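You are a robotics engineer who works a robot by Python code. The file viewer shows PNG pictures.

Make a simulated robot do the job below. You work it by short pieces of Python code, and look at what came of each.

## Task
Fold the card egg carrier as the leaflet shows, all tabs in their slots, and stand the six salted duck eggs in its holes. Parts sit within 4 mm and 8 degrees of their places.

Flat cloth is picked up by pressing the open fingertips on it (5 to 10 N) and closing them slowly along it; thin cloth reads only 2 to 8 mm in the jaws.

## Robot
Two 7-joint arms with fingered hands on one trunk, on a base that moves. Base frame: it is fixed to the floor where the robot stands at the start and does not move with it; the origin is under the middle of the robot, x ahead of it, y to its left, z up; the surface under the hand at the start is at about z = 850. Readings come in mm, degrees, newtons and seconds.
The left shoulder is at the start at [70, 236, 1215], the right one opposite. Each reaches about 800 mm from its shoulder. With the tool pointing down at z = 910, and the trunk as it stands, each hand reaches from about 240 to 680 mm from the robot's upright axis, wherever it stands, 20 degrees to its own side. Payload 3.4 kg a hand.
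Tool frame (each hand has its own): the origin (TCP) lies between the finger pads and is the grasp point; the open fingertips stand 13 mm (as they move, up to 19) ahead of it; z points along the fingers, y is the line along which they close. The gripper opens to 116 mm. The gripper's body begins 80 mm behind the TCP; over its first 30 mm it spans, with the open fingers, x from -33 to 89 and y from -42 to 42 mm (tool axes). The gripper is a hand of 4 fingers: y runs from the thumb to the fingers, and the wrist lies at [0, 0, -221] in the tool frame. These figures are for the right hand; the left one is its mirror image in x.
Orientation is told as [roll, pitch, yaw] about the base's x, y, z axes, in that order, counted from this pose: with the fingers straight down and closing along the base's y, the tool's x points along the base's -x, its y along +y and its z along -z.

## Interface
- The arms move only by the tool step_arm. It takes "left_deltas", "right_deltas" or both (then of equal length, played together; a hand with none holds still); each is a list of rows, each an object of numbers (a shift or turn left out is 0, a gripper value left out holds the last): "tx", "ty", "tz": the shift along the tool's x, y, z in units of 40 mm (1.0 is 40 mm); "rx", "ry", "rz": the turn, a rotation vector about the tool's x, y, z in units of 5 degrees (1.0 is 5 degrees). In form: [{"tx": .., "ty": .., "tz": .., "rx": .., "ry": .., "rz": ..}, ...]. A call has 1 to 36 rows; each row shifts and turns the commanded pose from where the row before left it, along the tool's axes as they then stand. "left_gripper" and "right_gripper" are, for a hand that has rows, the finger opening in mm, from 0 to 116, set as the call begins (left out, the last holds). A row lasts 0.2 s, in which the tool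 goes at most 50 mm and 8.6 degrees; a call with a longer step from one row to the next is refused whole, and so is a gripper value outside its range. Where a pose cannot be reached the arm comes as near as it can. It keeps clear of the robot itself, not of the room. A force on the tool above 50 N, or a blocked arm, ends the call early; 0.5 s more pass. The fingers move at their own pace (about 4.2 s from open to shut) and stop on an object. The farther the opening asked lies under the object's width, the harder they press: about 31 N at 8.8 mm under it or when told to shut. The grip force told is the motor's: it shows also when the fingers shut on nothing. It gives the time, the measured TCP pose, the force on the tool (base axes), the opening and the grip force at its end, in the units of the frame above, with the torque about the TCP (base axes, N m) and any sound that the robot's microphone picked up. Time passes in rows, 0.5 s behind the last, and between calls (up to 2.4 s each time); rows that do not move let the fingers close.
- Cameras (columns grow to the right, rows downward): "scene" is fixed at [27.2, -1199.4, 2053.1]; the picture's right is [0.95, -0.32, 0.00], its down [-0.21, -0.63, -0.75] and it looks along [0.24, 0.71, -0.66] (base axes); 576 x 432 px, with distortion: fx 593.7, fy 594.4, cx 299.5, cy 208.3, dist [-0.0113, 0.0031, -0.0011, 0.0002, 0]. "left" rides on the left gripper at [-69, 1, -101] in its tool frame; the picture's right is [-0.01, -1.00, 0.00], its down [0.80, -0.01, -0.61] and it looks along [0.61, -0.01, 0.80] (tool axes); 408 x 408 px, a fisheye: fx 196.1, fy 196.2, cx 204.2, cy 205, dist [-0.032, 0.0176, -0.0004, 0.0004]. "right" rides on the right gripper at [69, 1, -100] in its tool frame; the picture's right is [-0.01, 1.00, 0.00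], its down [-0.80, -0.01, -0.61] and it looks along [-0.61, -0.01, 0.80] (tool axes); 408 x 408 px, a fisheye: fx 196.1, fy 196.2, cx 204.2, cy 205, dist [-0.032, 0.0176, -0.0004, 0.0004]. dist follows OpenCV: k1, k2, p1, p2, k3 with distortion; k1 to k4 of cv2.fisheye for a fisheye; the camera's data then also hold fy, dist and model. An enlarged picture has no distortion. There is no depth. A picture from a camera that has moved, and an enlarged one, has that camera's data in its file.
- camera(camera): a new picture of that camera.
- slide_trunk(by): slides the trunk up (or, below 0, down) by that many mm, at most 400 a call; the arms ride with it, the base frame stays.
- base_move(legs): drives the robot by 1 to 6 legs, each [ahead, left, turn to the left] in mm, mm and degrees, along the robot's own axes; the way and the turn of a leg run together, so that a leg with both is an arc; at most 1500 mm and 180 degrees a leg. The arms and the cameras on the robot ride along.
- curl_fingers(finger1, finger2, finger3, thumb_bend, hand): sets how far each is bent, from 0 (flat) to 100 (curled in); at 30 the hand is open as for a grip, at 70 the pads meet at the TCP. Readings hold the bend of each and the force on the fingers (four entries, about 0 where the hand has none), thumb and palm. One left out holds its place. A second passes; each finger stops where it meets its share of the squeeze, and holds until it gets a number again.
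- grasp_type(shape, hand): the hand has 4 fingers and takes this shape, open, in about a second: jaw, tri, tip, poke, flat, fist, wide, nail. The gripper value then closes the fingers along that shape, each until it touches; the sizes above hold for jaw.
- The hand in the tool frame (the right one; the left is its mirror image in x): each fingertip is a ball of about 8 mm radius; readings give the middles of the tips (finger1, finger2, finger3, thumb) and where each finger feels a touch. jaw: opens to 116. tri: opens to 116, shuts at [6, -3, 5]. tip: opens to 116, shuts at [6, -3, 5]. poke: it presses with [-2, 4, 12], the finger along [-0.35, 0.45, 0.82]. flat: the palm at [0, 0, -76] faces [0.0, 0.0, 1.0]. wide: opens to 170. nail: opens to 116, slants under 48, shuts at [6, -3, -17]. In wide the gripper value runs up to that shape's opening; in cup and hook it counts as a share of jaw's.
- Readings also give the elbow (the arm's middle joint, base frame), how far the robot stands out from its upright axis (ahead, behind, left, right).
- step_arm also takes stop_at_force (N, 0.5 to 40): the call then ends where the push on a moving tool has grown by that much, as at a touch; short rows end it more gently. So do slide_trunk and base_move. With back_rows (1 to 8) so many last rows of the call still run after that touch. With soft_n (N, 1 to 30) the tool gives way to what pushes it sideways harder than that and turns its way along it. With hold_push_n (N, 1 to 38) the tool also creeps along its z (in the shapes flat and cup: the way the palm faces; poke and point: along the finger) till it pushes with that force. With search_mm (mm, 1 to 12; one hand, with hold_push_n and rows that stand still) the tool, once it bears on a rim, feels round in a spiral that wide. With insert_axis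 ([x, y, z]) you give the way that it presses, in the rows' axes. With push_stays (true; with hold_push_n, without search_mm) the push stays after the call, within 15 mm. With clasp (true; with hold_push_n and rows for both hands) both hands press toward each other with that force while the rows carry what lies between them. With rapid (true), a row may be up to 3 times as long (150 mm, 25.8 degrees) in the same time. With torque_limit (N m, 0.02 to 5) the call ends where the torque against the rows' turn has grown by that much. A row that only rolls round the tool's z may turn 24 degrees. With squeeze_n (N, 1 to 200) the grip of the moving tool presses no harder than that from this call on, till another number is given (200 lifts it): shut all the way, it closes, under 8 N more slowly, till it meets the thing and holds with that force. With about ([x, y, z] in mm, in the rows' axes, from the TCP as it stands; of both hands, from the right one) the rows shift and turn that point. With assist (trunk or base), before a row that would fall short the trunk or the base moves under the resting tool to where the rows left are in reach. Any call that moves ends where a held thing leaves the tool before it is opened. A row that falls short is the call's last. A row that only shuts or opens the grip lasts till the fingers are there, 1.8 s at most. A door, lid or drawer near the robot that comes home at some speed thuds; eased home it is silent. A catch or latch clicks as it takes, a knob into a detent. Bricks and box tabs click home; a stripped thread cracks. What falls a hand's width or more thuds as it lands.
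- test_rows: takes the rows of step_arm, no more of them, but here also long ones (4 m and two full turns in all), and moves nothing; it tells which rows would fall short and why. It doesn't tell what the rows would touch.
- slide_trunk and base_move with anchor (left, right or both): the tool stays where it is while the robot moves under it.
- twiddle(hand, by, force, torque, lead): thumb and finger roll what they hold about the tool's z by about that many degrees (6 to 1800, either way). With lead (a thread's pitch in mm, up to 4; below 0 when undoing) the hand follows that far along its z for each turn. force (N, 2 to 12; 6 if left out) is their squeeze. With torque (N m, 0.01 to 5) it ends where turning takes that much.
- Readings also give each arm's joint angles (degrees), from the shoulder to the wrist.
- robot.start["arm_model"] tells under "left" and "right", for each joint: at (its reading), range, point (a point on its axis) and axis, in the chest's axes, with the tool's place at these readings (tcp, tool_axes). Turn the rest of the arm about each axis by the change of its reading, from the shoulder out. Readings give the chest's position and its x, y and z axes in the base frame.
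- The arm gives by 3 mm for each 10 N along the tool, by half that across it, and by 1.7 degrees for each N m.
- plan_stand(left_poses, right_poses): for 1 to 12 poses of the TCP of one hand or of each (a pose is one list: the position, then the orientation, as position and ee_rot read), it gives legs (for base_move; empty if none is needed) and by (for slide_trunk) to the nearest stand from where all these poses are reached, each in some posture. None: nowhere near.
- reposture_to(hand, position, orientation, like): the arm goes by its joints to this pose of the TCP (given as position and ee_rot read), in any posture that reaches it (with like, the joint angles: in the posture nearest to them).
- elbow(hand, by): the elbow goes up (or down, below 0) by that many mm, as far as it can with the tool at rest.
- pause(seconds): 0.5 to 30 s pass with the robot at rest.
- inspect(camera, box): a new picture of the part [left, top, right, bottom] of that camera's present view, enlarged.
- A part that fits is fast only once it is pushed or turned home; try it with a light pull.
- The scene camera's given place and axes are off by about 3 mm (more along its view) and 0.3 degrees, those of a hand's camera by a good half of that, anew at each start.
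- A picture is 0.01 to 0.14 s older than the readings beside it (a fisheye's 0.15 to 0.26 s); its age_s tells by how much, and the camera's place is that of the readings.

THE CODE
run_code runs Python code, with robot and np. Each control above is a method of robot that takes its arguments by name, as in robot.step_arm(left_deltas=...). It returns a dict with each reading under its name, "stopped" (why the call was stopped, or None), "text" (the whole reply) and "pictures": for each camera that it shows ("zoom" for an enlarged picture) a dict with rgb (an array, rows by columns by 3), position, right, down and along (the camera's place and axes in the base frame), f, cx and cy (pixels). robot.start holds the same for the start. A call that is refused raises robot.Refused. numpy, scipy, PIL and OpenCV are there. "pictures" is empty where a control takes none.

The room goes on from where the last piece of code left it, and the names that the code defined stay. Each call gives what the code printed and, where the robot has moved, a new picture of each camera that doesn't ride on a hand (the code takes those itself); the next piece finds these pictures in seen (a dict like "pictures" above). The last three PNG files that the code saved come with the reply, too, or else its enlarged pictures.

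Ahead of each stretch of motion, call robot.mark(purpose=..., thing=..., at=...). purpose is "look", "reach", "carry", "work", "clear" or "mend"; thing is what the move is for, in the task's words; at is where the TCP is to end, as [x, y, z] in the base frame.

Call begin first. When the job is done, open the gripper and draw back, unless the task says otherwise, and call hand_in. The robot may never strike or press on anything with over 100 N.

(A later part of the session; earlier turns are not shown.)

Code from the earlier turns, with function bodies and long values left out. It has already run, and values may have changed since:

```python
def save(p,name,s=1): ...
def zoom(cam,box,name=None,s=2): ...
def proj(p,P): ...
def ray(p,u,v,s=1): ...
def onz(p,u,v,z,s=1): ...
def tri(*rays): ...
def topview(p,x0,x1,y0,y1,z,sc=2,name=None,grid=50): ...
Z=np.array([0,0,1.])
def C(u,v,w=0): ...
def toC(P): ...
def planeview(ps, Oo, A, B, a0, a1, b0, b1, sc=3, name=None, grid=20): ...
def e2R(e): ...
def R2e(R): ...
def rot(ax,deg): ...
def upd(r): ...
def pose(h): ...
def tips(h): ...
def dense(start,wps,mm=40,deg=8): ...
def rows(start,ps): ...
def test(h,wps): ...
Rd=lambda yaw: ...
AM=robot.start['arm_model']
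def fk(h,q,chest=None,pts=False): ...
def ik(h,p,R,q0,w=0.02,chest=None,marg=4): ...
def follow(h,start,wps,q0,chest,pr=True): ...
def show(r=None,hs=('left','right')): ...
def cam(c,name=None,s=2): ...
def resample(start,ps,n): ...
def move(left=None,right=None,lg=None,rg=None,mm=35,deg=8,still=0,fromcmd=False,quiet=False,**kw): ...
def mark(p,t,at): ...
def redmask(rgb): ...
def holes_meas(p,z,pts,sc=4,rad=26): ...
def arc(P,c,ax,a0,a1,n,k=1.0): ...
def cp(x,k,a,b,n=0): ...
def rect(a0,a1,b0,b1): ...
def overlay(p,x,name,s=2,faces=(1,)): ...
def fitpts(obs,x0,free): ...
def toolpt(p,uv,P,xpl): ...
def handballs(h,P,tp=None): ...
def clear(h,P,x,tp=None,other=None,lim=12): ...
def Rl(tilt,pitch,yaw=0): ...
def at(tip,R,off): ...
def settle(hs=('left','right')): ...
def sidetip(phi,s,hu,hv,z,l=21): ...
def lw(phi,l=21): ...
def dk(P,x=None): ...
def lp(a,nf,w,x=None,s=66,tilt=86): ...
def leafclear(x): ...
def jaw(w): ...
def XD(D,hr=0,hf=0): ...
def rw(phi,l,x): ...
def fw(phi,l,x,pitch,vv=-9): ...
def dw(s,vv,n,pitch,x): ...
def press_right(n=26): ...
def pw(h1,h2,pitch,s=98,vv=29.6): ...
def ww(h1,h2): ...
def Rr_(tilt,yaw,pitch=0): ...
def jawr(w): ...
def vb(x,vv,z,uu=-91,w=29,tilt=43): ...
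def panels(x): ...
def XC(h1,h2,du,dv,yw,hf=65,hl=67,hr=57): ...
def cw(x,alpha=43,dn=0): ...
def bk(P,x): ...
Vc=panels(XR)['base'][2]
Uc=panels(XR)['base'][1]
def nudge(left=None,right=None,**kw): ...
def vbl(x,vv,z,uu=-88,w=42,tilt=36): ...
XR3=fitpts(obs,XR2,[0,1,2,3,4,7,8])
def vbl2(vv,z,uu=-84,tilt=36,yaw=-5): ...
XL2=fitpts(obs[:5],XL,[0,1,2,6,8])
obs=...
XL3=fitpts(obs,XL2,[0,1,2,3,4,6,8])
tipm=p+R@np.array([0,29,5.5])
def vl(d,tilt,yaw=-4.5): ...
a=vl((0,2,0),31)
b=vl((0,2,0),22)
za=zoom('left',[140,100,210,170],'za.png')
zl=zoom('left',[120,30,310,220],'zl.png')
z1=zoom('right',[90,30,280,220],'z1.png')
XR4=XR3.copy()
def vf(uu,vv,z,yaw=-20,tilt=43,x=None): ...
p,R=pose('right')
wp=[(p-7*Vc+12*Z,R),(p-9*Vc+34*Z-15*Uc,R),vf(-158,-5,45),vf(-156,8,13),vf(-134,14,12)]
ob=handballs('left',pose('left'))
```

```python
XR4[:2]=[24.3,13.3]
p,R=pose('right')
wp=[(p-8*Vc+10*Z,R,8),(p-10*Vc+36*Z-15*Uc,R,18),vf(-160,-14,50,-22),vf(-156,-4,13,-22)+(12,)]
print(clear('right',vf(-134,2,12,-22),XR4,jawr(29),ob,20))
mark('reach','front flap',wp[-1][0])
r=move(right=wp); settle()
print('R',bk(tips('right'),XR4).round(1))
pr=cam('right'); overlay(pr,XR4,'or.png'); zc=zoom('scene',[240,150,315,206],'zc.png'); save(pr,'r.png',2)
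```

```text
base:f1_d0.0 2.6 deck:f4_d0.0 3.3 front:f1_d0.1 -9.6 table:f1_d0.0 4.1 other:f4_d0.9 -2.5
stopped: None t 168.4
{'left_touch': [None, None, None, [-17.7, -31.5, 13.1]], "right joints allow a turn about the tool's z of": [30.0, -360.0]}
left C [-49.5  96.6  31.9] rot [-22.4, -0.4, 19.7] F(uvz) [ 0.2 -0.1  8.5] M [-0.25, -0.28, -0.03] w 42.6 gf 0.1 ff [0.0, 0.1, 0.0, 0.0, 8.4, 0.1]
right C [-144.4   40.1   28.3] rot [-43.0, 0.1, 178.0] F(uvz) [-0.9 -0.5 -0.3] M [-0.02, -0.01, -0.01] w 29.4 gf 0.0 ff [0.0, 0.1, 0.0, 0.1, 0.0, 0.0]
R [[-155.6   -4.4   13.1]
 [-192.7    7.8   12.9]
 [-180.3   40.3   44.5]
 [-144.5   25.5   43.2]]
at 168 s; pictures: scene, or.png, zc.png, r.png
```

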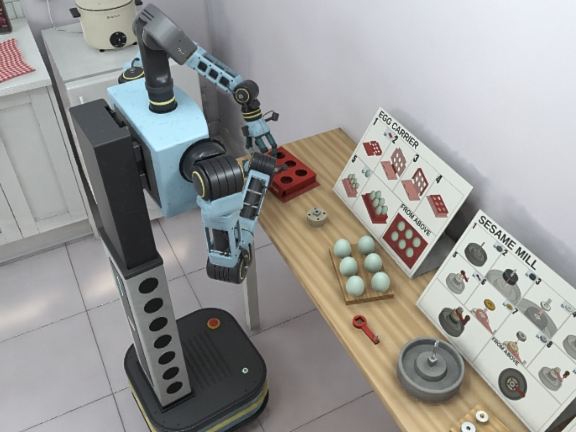

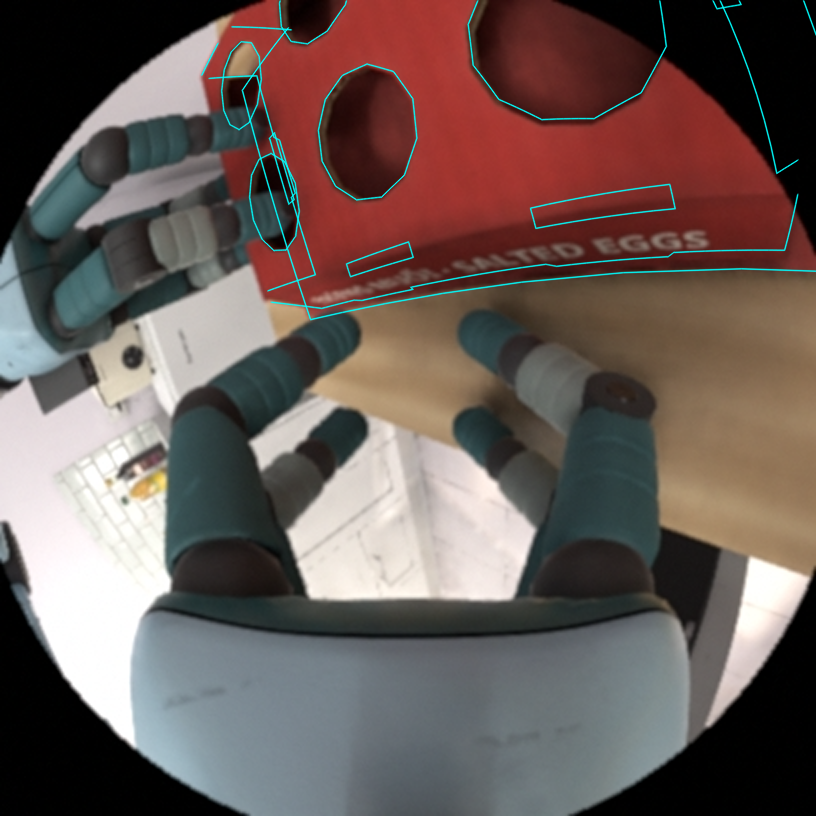

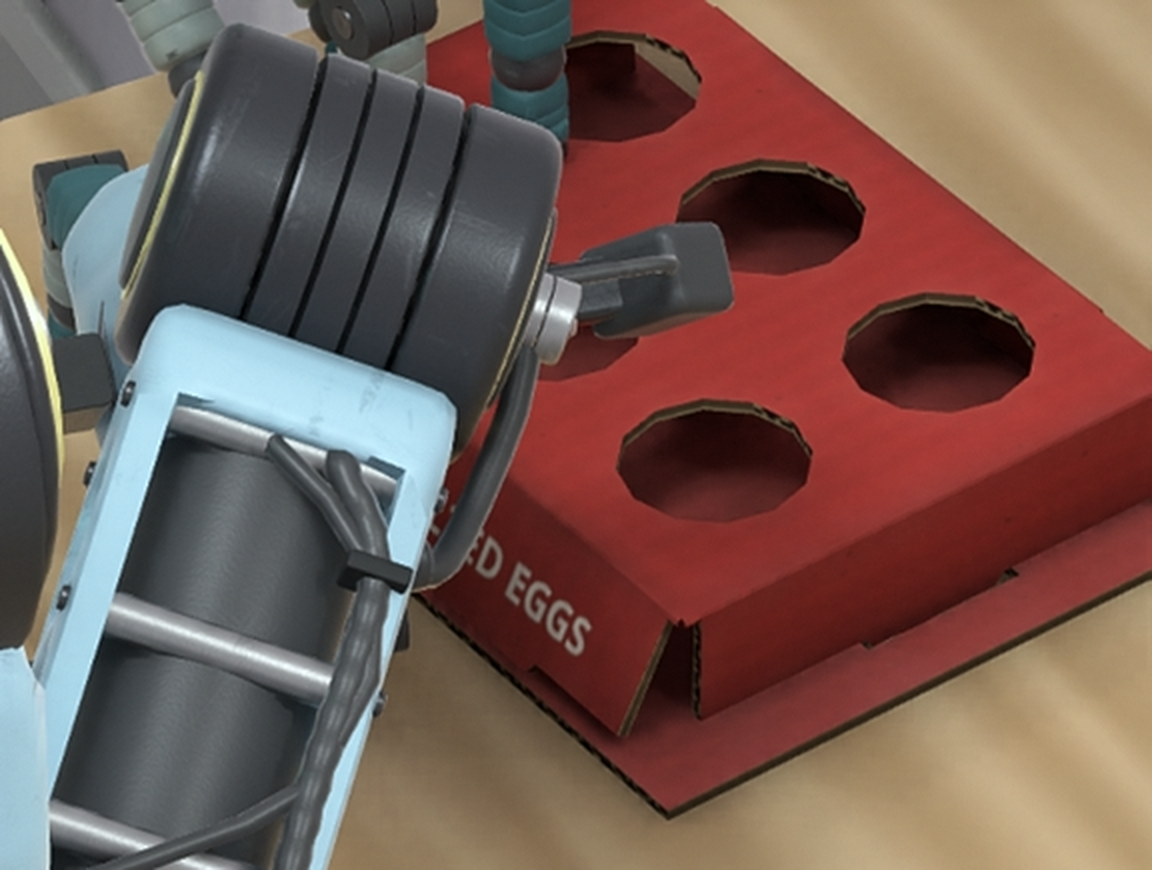

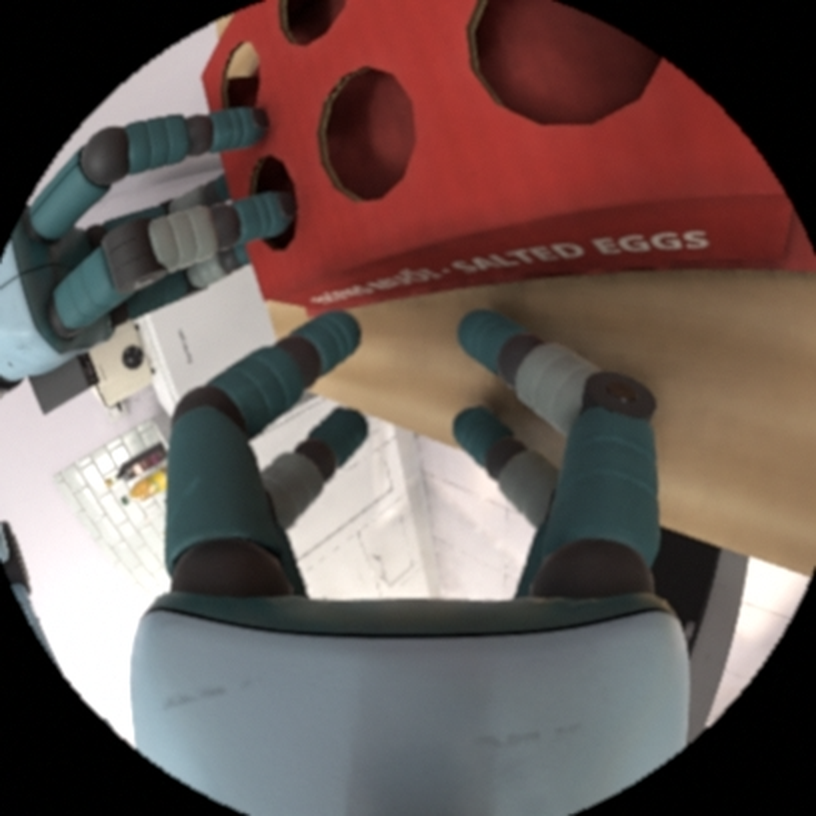

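```python
a=vf(-147,-2,12,-22,46); b=vf(-138,0,12,-22,46)
mark('work','front flap',b[0])
r=move(right=[a+(5,),b+(2.5,)],still=2); settle()
print('R',bk(tips('right'),XR4).round(1))
pr=cam('right'); overlay(pr,XR4,'or.png'); zc=zoom('scene',[250,160,325,216],'zc.png'); zl=zoom('left',[120,30,310,220],'zl.png')
```

```text
stopped: None t 170.7
{'left_mean force': [3.08, 3.15, 8.91], 'left_touch': [[-19.4, 23.7, 7.5], None, None, [-14.4, -31.6, 13.6]], 'right_mean force': [-4.36, -4.61, 2.23], 'right_touch': [[25.0, 24.2, 8.9], None, None, None], "right joints allow a turn about the tool's z of": [30.0, -360.0]}
left C [-47.2  96.7  32.5] rot [-22.6, -0.7, 20.1] F(uvz) [ 4.5  2.2 10.5] M [-0.25, -0.31, 0.15] w 40.9 gf 0.0 ff [1.0, 0.3, 0.1, 0.0, 10.6, 0.0]
right C [-125.7   40.8   29.9] rot [-45.5, -0.4, 177.2] F(uvz) [-4.9 -2.6  1.2] M [-0.12, 0.01, -0.13] w 30.1 gf 0.1 ff [4.8, 0.1, 0.0, 0.0, 0.1, 0.0]
R [[-139.1   -1.6   11.7]
 [-174.7   11.5   13.5]
 [-162.1   42.5   46.6]
 [-126.5   27.4   44.8]]
at 171 s; pictures: scene, or.png, zc.png, zl.png
```

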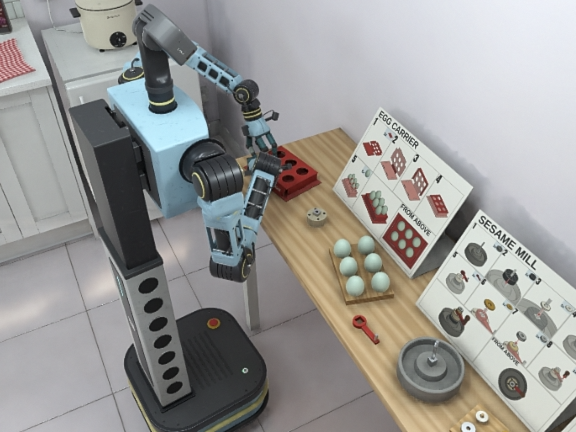

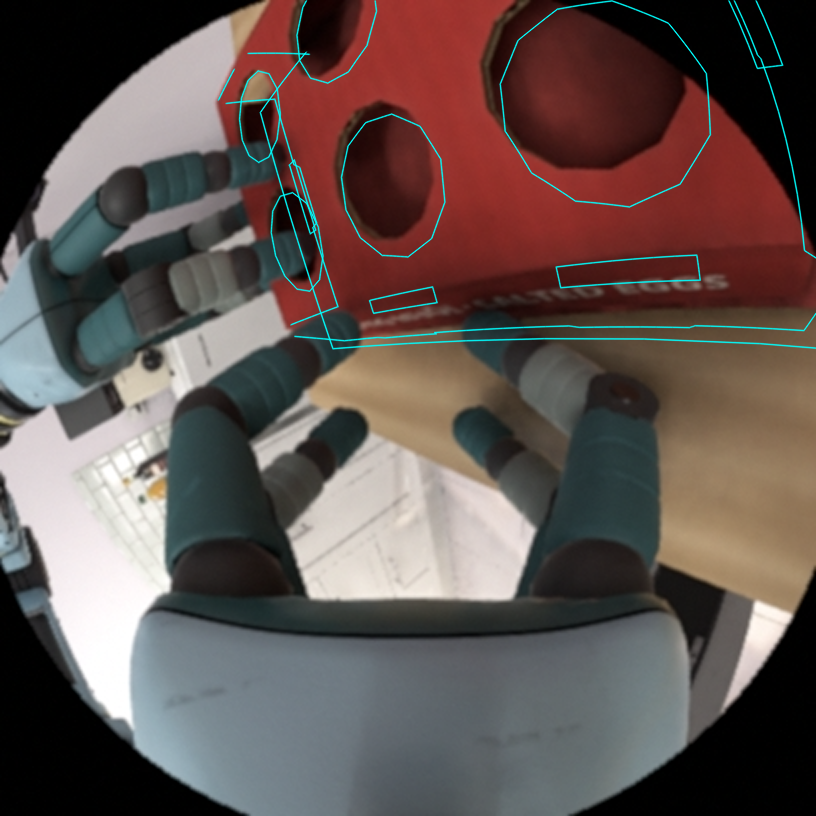

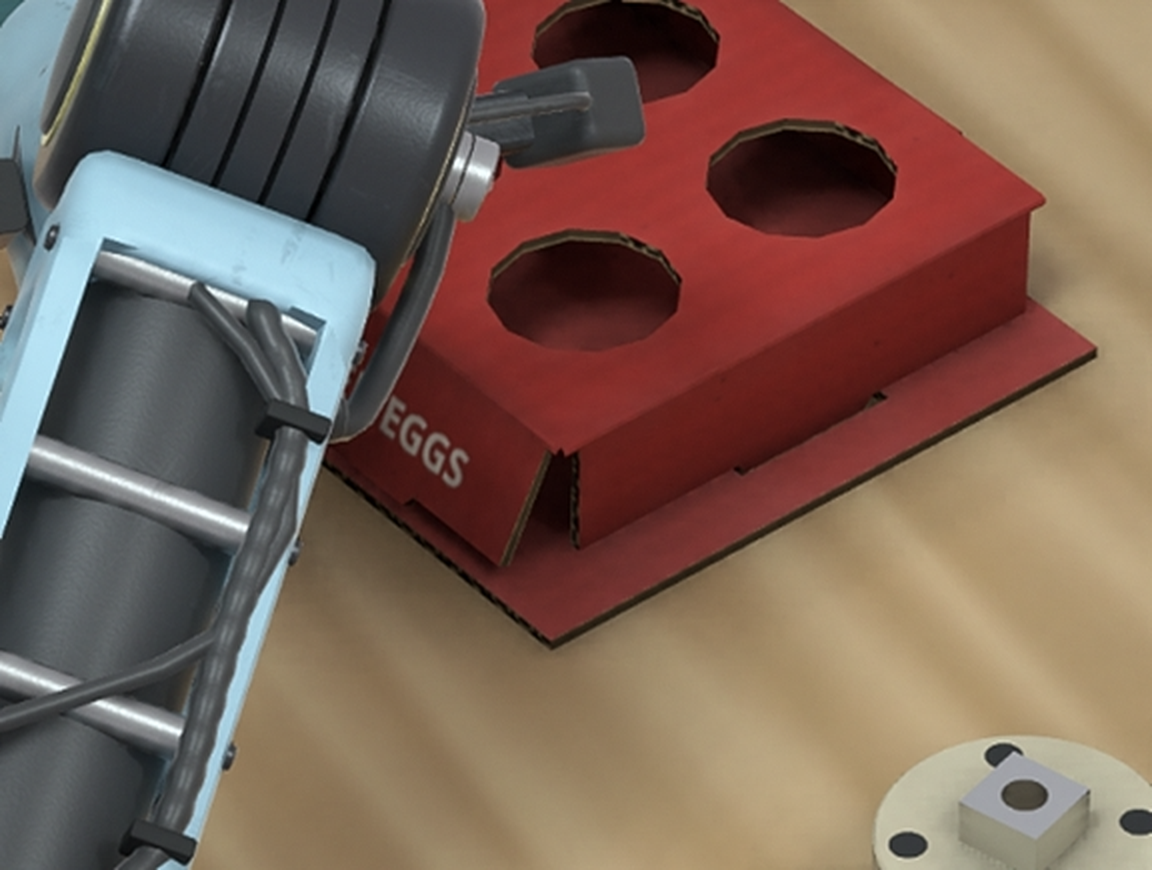

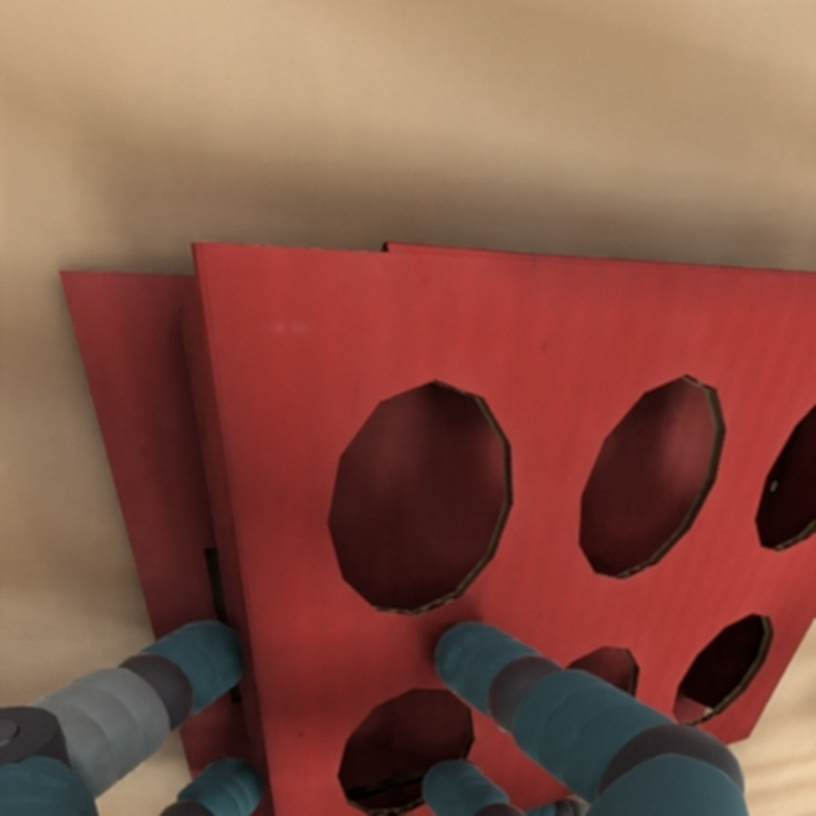

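```python
obs=[(zl,(60,270),('base',0,111.7,1.4)),(zl,(194,243),('deck',0,93.7,-1.4)),(zl,(204,549),('base',-44,96.7,1.4)),(zl,(750,738),('deck',128,-93.7,-1.4)),(zl,(388,252),('deck',0,55,-1.4))]
x0=XL3.copy(); x0[3:5]=90
XL4=fitpts(obs,x0,[0,1,2,8]); pl=cam('left'); overlay(pl,XL4,'ol.png')
obs=[(pr,(588,170),('deck',113,-58,-1.4)),(pr,(217,100),('deck',0,93.7,-1.4)),(pr,(389,239),('deck',113,0,-1.4)),(pr,(383,101),('deck',73,0,-1.4)),(pr,(685,88),('deck',93,-78,-1.4))]
XR5=fitpts(obs,XR4,[0,1,2,8]); overlay(pr,XR5,'or.png')
print('L',bk(tips('left'),XL4).round(1));print('R',bk(tips('right'),XR5).round(1))
```

```text
fit [34.4 20.  -2.  90.  90.  65.  94.3 90.  -1.   0. ] res [2.7 1.6 2.3 2.8 7.8]
fit [29.7 17.  -4.8 90.  90.  65.  90.  90.  -5.4  0. ] res [4.  3.4 3.3 7.2 5. ]
L [[ -66.7   99.1   19.4]
 [-104.7  100.    20.1]
 [-106.7   45.7   41.9]
 [ -68.9   45.3   40.8]]
R [[-144.2   -6.8   15.7]
 [-179.9    6.1   17.4]
 [-167.5   37.2   50.5]
 [-131.8   22.4   48.8]]
at 171 s; pictures: ol.png, or.png
```

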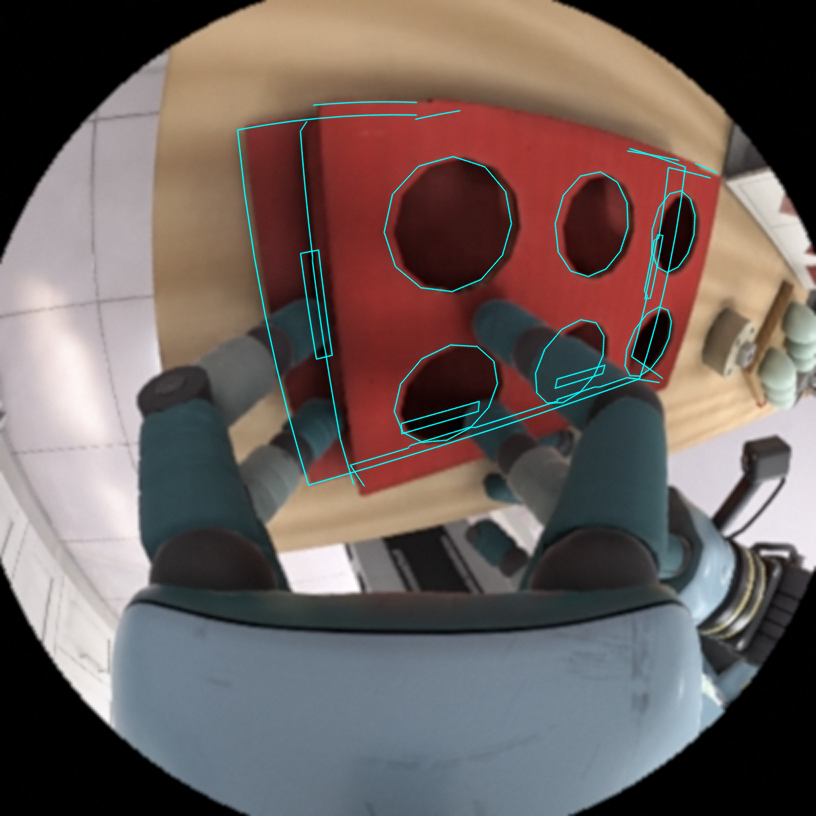

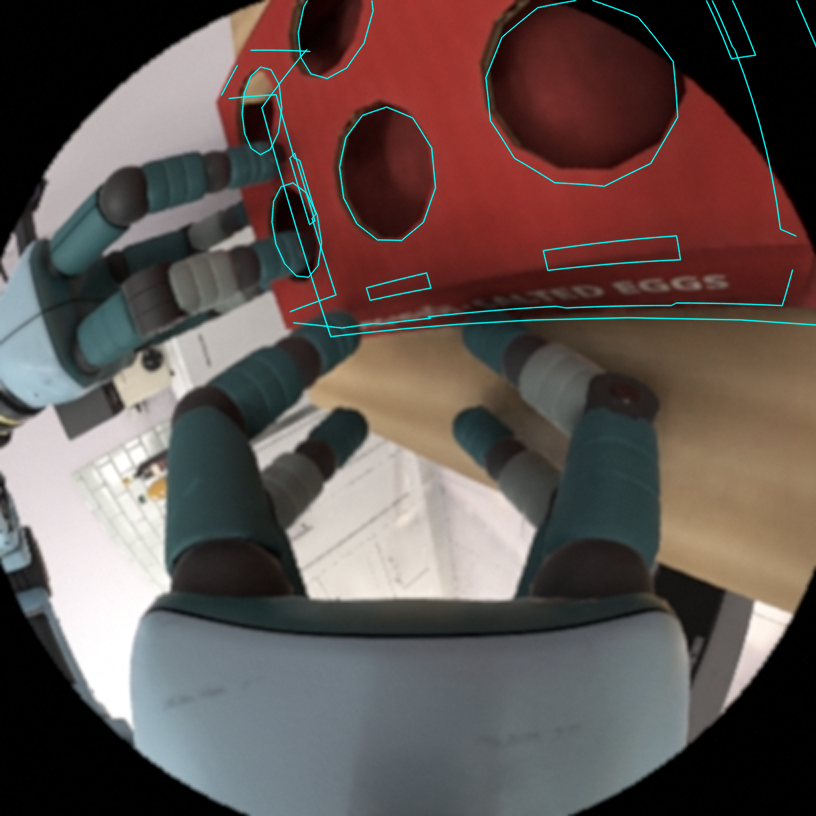

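```python
obs=[(zl,(60,270),('base',0,111.7,1.4)),(zl,(194,243),('deck',0,93.7,-1.4)),(zl,(204,549),('base',-44,96.7,1.4)),(zl,(750,738),('deck',128,-93.7,-1.4)),(pl,(362,494),('deck',128,93.7,-1.4)),(pl,(721,176),('deck',0,-93.7,-1.4))]
XL4=fitpts(obs,x0,[0,1,2,3,4,8]); overlay(pl,XL4,'ol.png')
print('wall end',bk(onz(zl,388,252,cp(XL4,'deck',0,55,-1.4)[2],2),XL4))
XR5=XL4.copy(); XR5[0]-=4.3; XR5[1]-=0.3; XR5[8]=-1.5; overlay(pr,XR5,'or.png')
print('L',bk(tips('left'),XL4).round(1));print('R',bk(tips('right'),XR5).round(1))
def wb(uu,vv,z,pitch=8,x=None):
    x=XL4 if x is None else x
    return at(cp(x,'base',uu,vv,z),Rl(0,pitch,x[2]),[19,0,5.5])
p,R=pose('left')
Rm=Rl(12,4,XL4[2])
wp=[(p+3*Vc+10*Z,R,5),(p+8*Vc+32*Z+25*Uc,R),wb(-15,45,52),wb(16,8,50),wb(13,2,22)]
test('left',wp); ob=handballs('right',pose('right'))
for P in dense((p,R),wp,20,8):
    print(bk(P[0]+jaw(42)@P[1].T,XL4)[1].round(0), clear('left',P,XL4,jaw(42),ob,25))
```

```text
fit [33.8 17.9 -2.5 89.7 90.4 65.  94.3 90.   0.6  0. ] res [0.5 1.  0.4 0.8 1.  0.2]
wall end [-0.2 66.5 31.4]
L [[ -66.9  100.7   17.7]
 [-105.   101.3   18.4]
 [-106.5   46.9   40.2]
 [ -68.7   46.8   39.2]]
R [[-144.1   -1.6   11.7]
 [-179.2   12.8   13.5]
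 [-165.6   43.3   46.6]
 [-130.5   27.    44.8]]
left every row is in reach
left fingertips at the last pose, as now bent (base frame): [[555.0, 331.0, 873.0], [520.0, 316.0, 868.0], [541.0, 262.0, 868.0], [576.0, 277.0, 872.0]]
[-105.  101.   20.] base:f2_d0.0 10.2 deck:f1_d0.0 2.5 front:f3_d0.0 15.1 left:f1_d0.0 -2.4 table:f2_d0.0 13.8 other:f3_d0.1 8.8
[-105.  102.   23.] base:f2_d0.0 13.5 deck:f1_d0.0 0.5 front:f3_d0.0 16.9 left:f1_d0.0 -1.7 table:f2_d0.0 17.1 other:f3_d0.0 9.8
[-105.  103.   26.] base:f2_d0.0 16.8 deck:f1_d0.0 -0.5 front:f2_d0.0 16.7 left:f1_d0.0 -0.9 table:f2_d0.0 20.5 other:f3_d0.0 10.9
[-92. 105.  37.] deck:f1_d0.0 3.1 left:f1_d0.0 3.1 other:f3_d0.0 23.4
[-80. 106.  48.] deck:f1_d0.0 12.5 left:f1_d0.0 12.5
[-63.  99.  49.] deck:f2_d0.0 10.2 left:f2_d0.0 10.2
[-47.  91.  50.] deck:f2_d0.0 10.3 left:f2_d0.0 10.6
[-31.  82.  51.] wall:f4_d0.0 21.4 deck:f2_d0.0 11.2 left:f2_d0.0 14.1
[-15.  74.  52.] wall:f3_d0.0 16.9 deck:f2_d0.0 12.1 left:f2_d0.0 19.8
[-5. 62. 51.] wall:f3_d0.0 12.0 deck:f2_d0.0 11.4
[ 6. 49. 50.] wall:f2_d0.0 11.5 deck:f2_d0.0 11.5
[16. 37. 50.] wall:f2_d0.0 15.8 deck:f2_d0.0 15.8
[15. 34. 36.] wall:f2_d0.0 6.0 deck:f2_d0.0 6.0
[13. 31. 22.] base:f2_d0.0 15.8 wall:f2_d0.2 1.8 deck:f2_d0.2 1.8 table:f2_d0.0 15.7
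at 171 s; pictures: scene, ol.png, or.png
```

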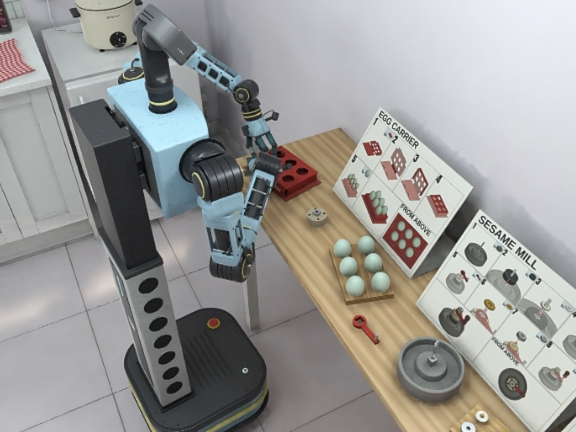

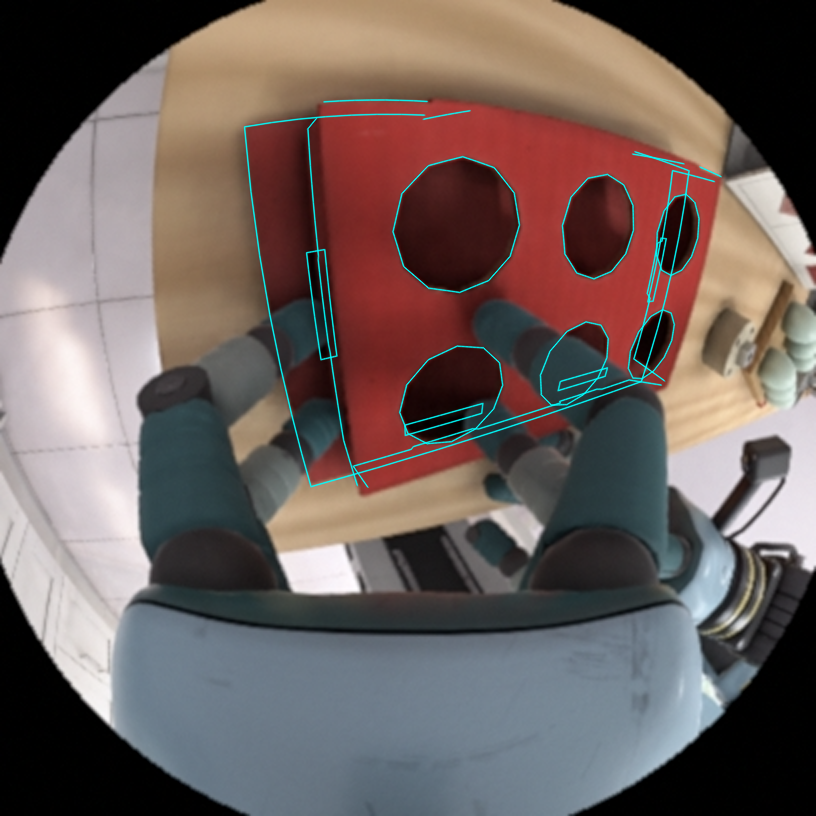

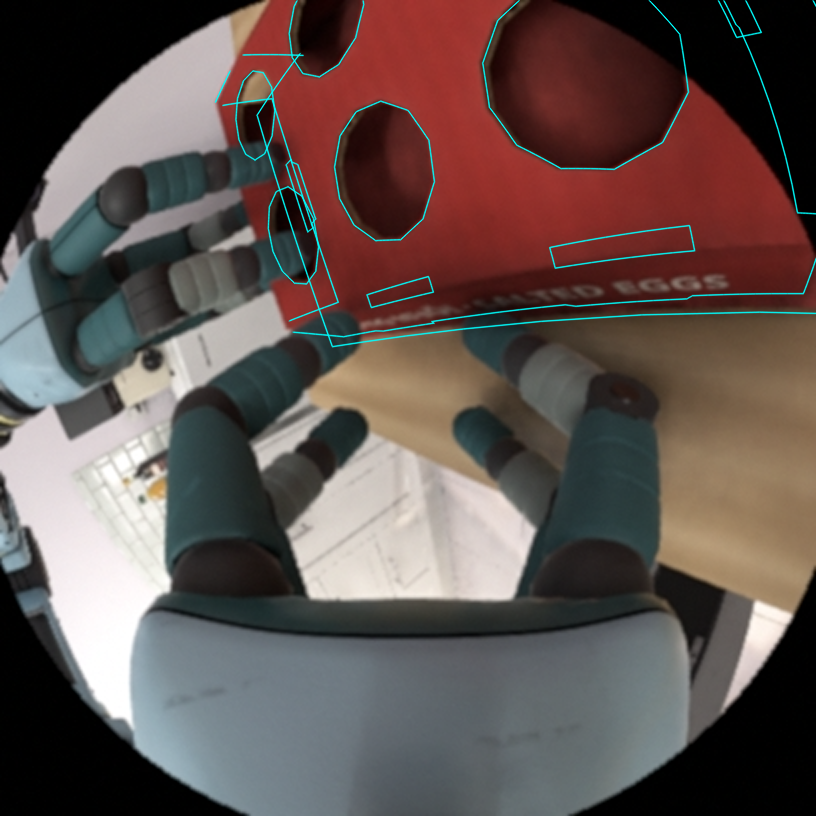

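```python
a=vf(-149,-4,13,-32,43,XR5)
test('right',[a,vf(-134,-3,13,-32,38,XR5)])
p,R=pose('left')
wp=[(p-1*Uc-1.5*Z,R,1),(p+3*Vc+4*Z-1*Uc,R,4),(p+11*Vc+14*Z,R,8),(p+12*Vc+34*Z+25*Uc,R,20),wb(-15,45,54),wb(18,8,50),wb(14,0,23)+(12,)]
dl=dense((p,R),wp,35,8); dr=dense(pose('right'),[a],2,3)
dr=dr+[dr[-1]]*(len(dl)-len(dr))
mark('reach','back wall of the carrier',wp[-1][0])
r=upd(robot.step_arm(left_deltas=rows((p,R),dl),right_deltas=rows(pose('right'),dr))); show(r); settle()
print('L',bk(tips('left'),XL4).round(1));print('R',bk(tips('right'),XR5).round(1))
pr=cam('right'); overlay(pr,XR5,'or.png'); zc=zoom('scene',[250,150,325,206],'zc.png'); pl=cam('left'); overlay(pl,XL4,'ol.png')
```

```text
right every row is in reach
right fingertips at the last pose, as now bent (base frame): [[393.0, 229.0, 862.0], [355.0, 236.0, 863.0], [362.0, 271.0, 891.0], [399.0, 264.0, 890.0]]
stopped: None t 174.6
{"left joints allow a turn about the tool's z of": [140.0, -200.0], "right joints allow a turn about the tool's z of": [20.0, -360.0]}
left C [65.9 15.5 24. ] rot [0.4, -7.7, 21.0] F(uvz) [ 0.3 -0.3 -0.5] M [0.02, 0.01, 0.0] w 42.9 gf 0.0 ff [0.0, 0.0, 0.0, 0.1, 0.0, 0.0]
right C [-127.5   41.2   29.6] rot [-43.4, 0.3, 169.7] F(uvz) [-0.8 -0.1 -0.3] M [0.01, -0.03, 0.01] w 29.2 gf 0.0 ff [0.0, 0.0, 0.0, 0.0, 0.1, 0.0]
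L [[ 51.3  27.1  21.8]
 [ 12.9  27.9  17.6]
 [ 12.5 -31.8  16.2]
 [ 50.9 -31.8  21.2]]
R [[-147.1   -4.9   11. ]
 [-180.    14.    12.5]
 [-162.1   43.7   44.3]
 [-129.5   22.9   42.9]]
at 175 s; pictures: scene, or.png, zc.png, ol.png
```

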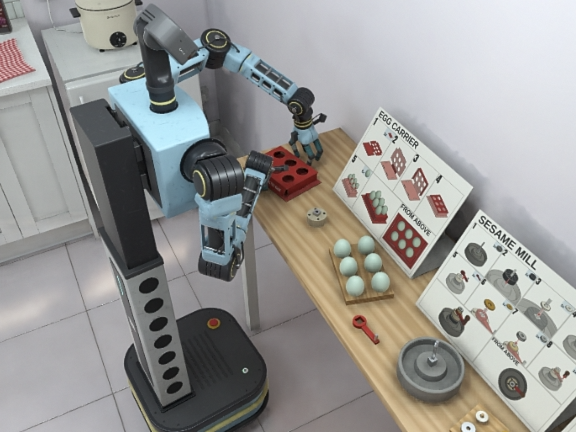

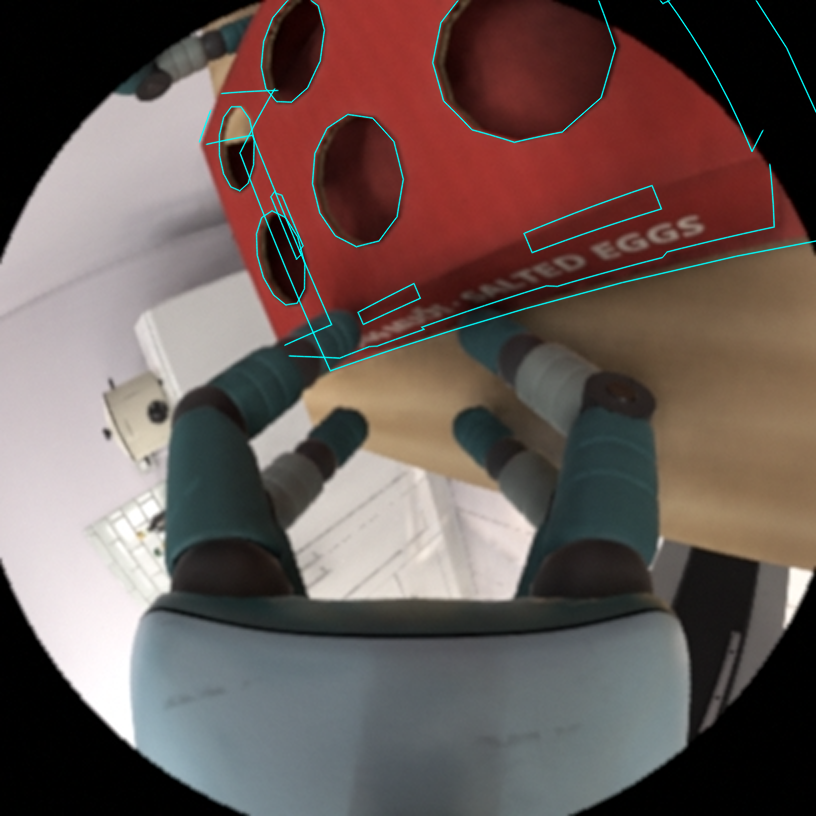

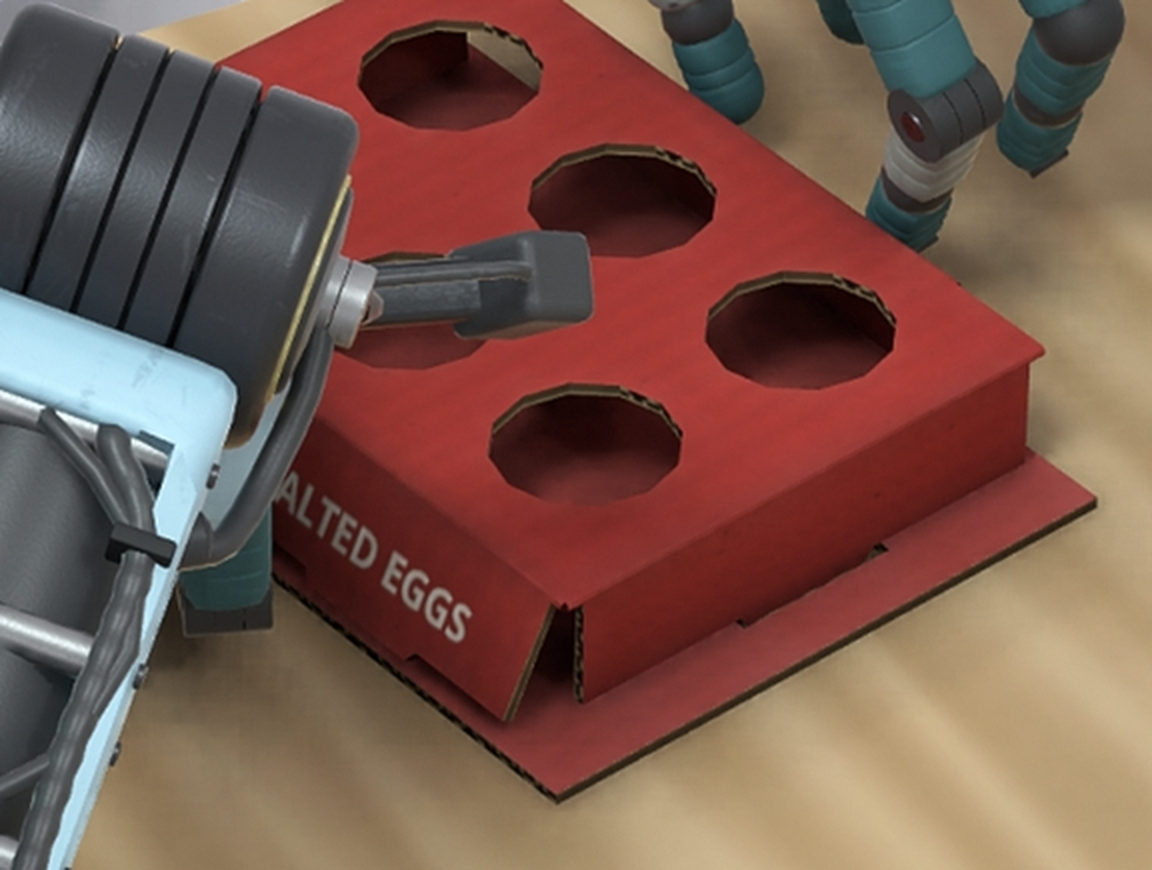

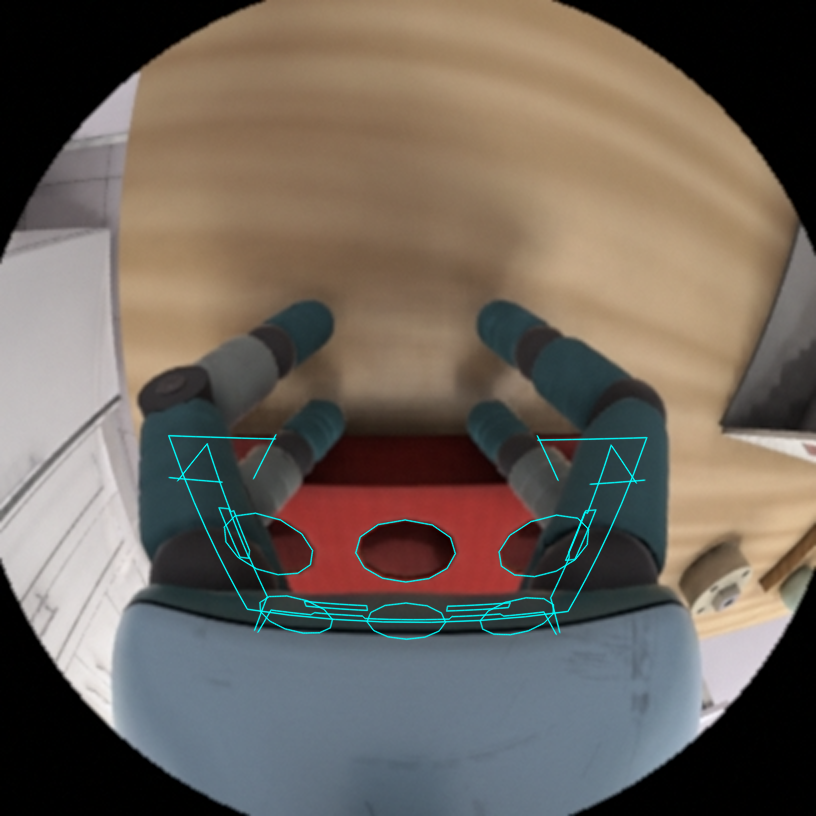

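```python
b=vf(-136,-5,13.5,-32,43,XR5)
p,R=pose('left')
mark('work','front flap',b[0])
r=move(right=[b+(2,)],left=[(p-2.5*Uc,R)],still=2); settle()
print('L',bk(tips('left'),XL4).round(1));print('R',bk(tips('right'),XR5).round(1))
pr=cam('right'); overlay(pr,XR5,'or.png'); zc=zoom('scene',[250,150,325,206],'zc.png'); pl=cam('left'); overlay(pl,XL4,'ol.png')
```

```text
stopped: None t 176.3
{'left_mean force': [1.98, 0.58, 0.86], 'left_touch': [None, None, [25.5, -37.7, -9.0], None], 'right_mean force': [-2.05, -0.19, 0.07], 'right_touch': [[23.7, 22.6, 8.6], None, None, None], "left joints allow a turn about the tool's z of": [150.0, -200.0], "right joints allow a turn about the tool's z of": [10.0, -360.0]}
left C [64.5 15.2 24.3] rot [0.3, -7.6, 21.2] F(uvz) [ 2.3 -0.6  1. ] M [-0.04, 0.02, 0.09] w 42.8 gf 0.0 ff [0.1, 0.1, 2.6, 0.1, 0.0, 0.0]
right C [-117.7   39.8   31.1] rot [-42.8, -0.1, 169.3] F(uvz) [-2.7  0.8 -0.6] M [0.02, 0.04, -0.01] w 29.6 gf 0.0 ff [2.1, 0.0, 0.0, 0.1, 0.1, 0.0]
L [[ 49.9  27.7  22.1]
 [ 11.5  28.3  17.9]
 [ 11.4 -31.3  16.1]
 [ 49.7 -31.2  21.5]]
R [[-137.7   -5.4   11.7]
 [-170.4   13.7   13.4]
 [-152.    43.5   44.8]
 [-119.6   22.4   43.3]]
at 176 s; pictures: scene, or.png, zc.png, ol.png
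```

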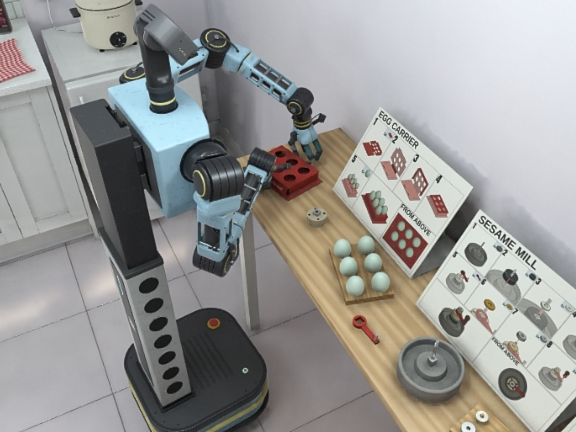

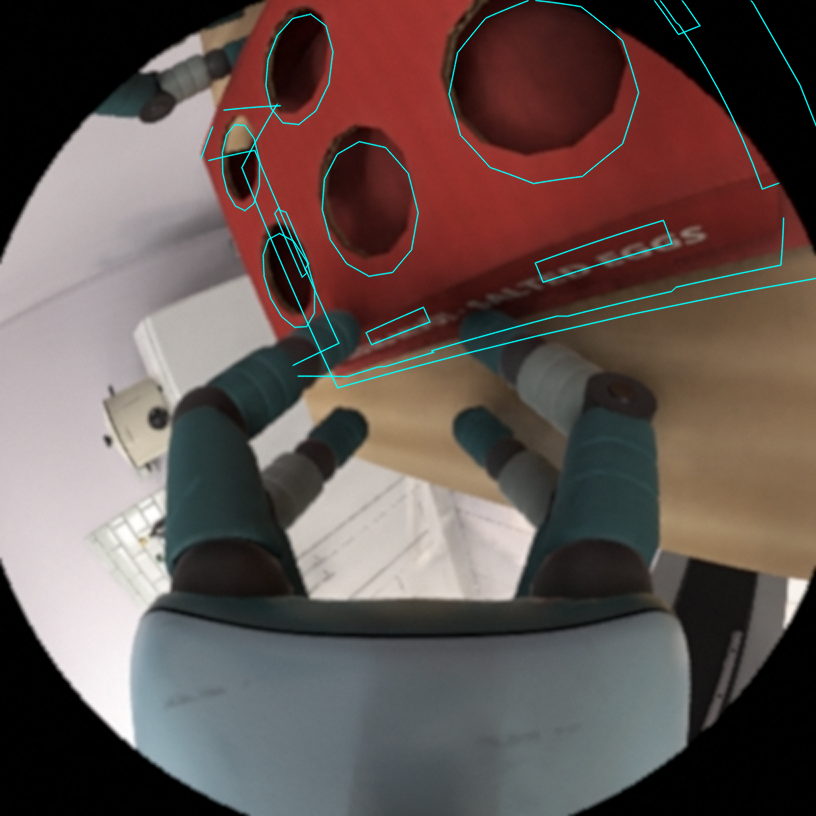

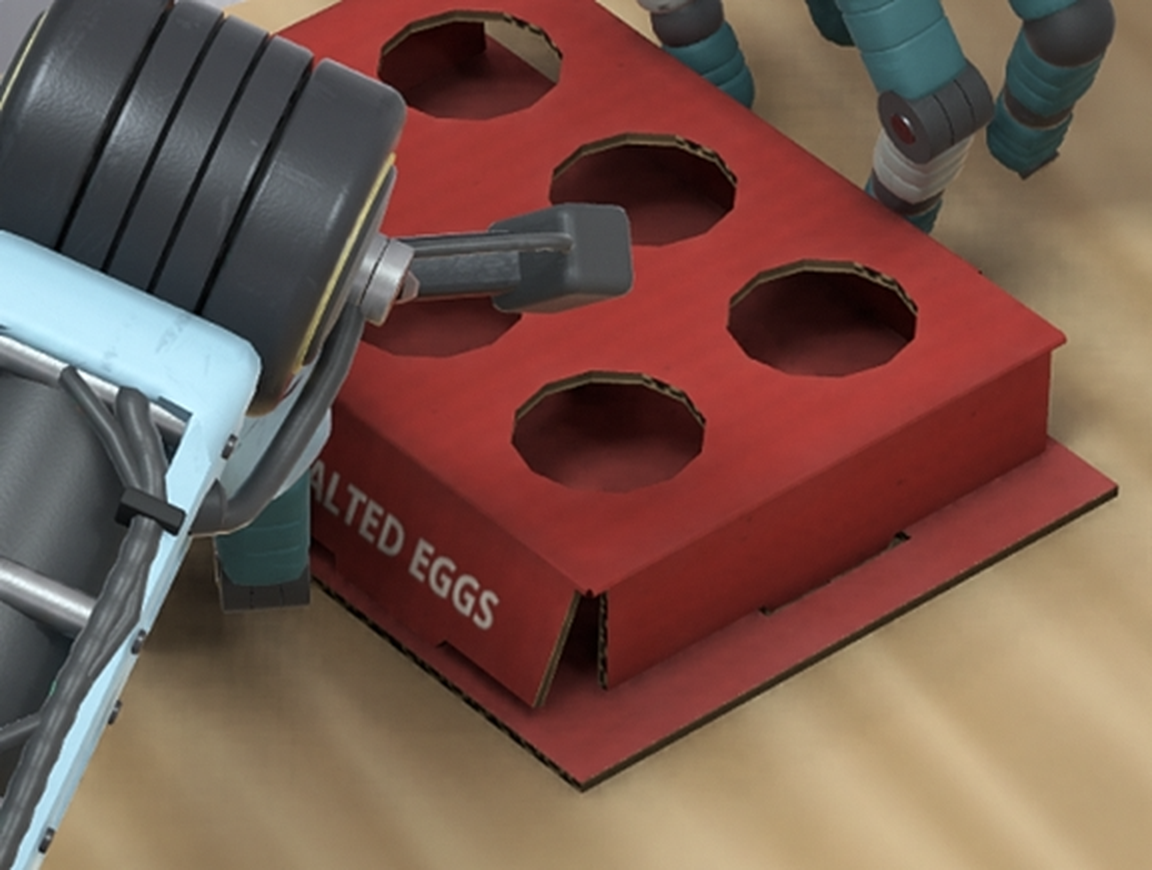

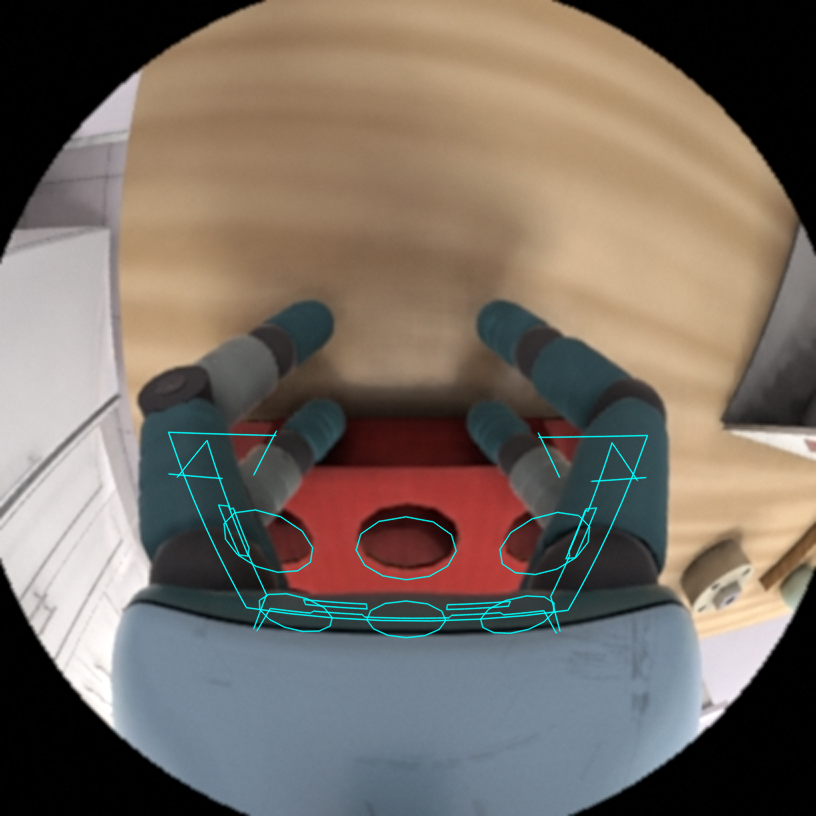

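```python
o_,Uc,Vc,_n=panels(XL4)['base']
mark('work','front flap',pose('right')[0]+5*Uc)
r=nudge(right=(5,0,1),left=(-3,0,0),mm=1.5,still=2)
XR6=XR5.copy(); XR6[0]+=5; XL6=XL4.copy(); XL6[0]+=5
print('L',bk(tips('left'),XL6).round(1));print('R',bk(tips('right'),XR6).round(1))
pr=cam('right'); overlay(pr,XR6,'or.png'); zc=zoom('scene',[262,170,312,208],'zc.png'); zb=zoom('right',[240,75,350,185],'zb.png')
```

```text
stopped: None t 177.6
{'left_mean force': [3.73, 0.48, 1.01], 'left_touch': [None, None, [24.5, -36.6, -8.9], None], 'right_mean force': [-3.47, -1.03, -0.52], 'right_touch': [[23.7, 21.8, 7.8], None, None, None], "left joints allow a turn about the tool's z of": [150.0, -190.0], "right joints allow a turn about the tool's z of": [0.0, -360.0]}
left C [62.1 15.6 24. ] rot [0.3, -7.6, 21.2] F(uvz) [ 4.2 -0.8  1.2] M [-0.03, 0.02, 0.18] w 42.8 gf 0.0 ff [0.0, 0.2, 3.5, 0.0, 0.0, 0.0]
right C [-112.2   40.1   32.1] rot [-42.7, -0.2, 169.3] F(uvz) [-3.8  1.1 -0.2] M [-0.02, 0.12, -0.07] w 29.7 gf 0.0 ff [3.6, 0.0, 0.0, 0.1, 0.1, 0.1]
L [[ 41.3  28.4  23. ]
 [  2.9  28.9  18.9]
 [  3.3 -29.4  18.2]
 [ 41.3 -30.5  22.5]]
R [[-137.2   -4.4   14.3]
 [-169.9   14.8   16. ]
 [-151.4   44.6   47.3]
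 [-119.    23.5   45.8]]
at 178 s; pictures: scene, or.png, zc.png, zb.png
```

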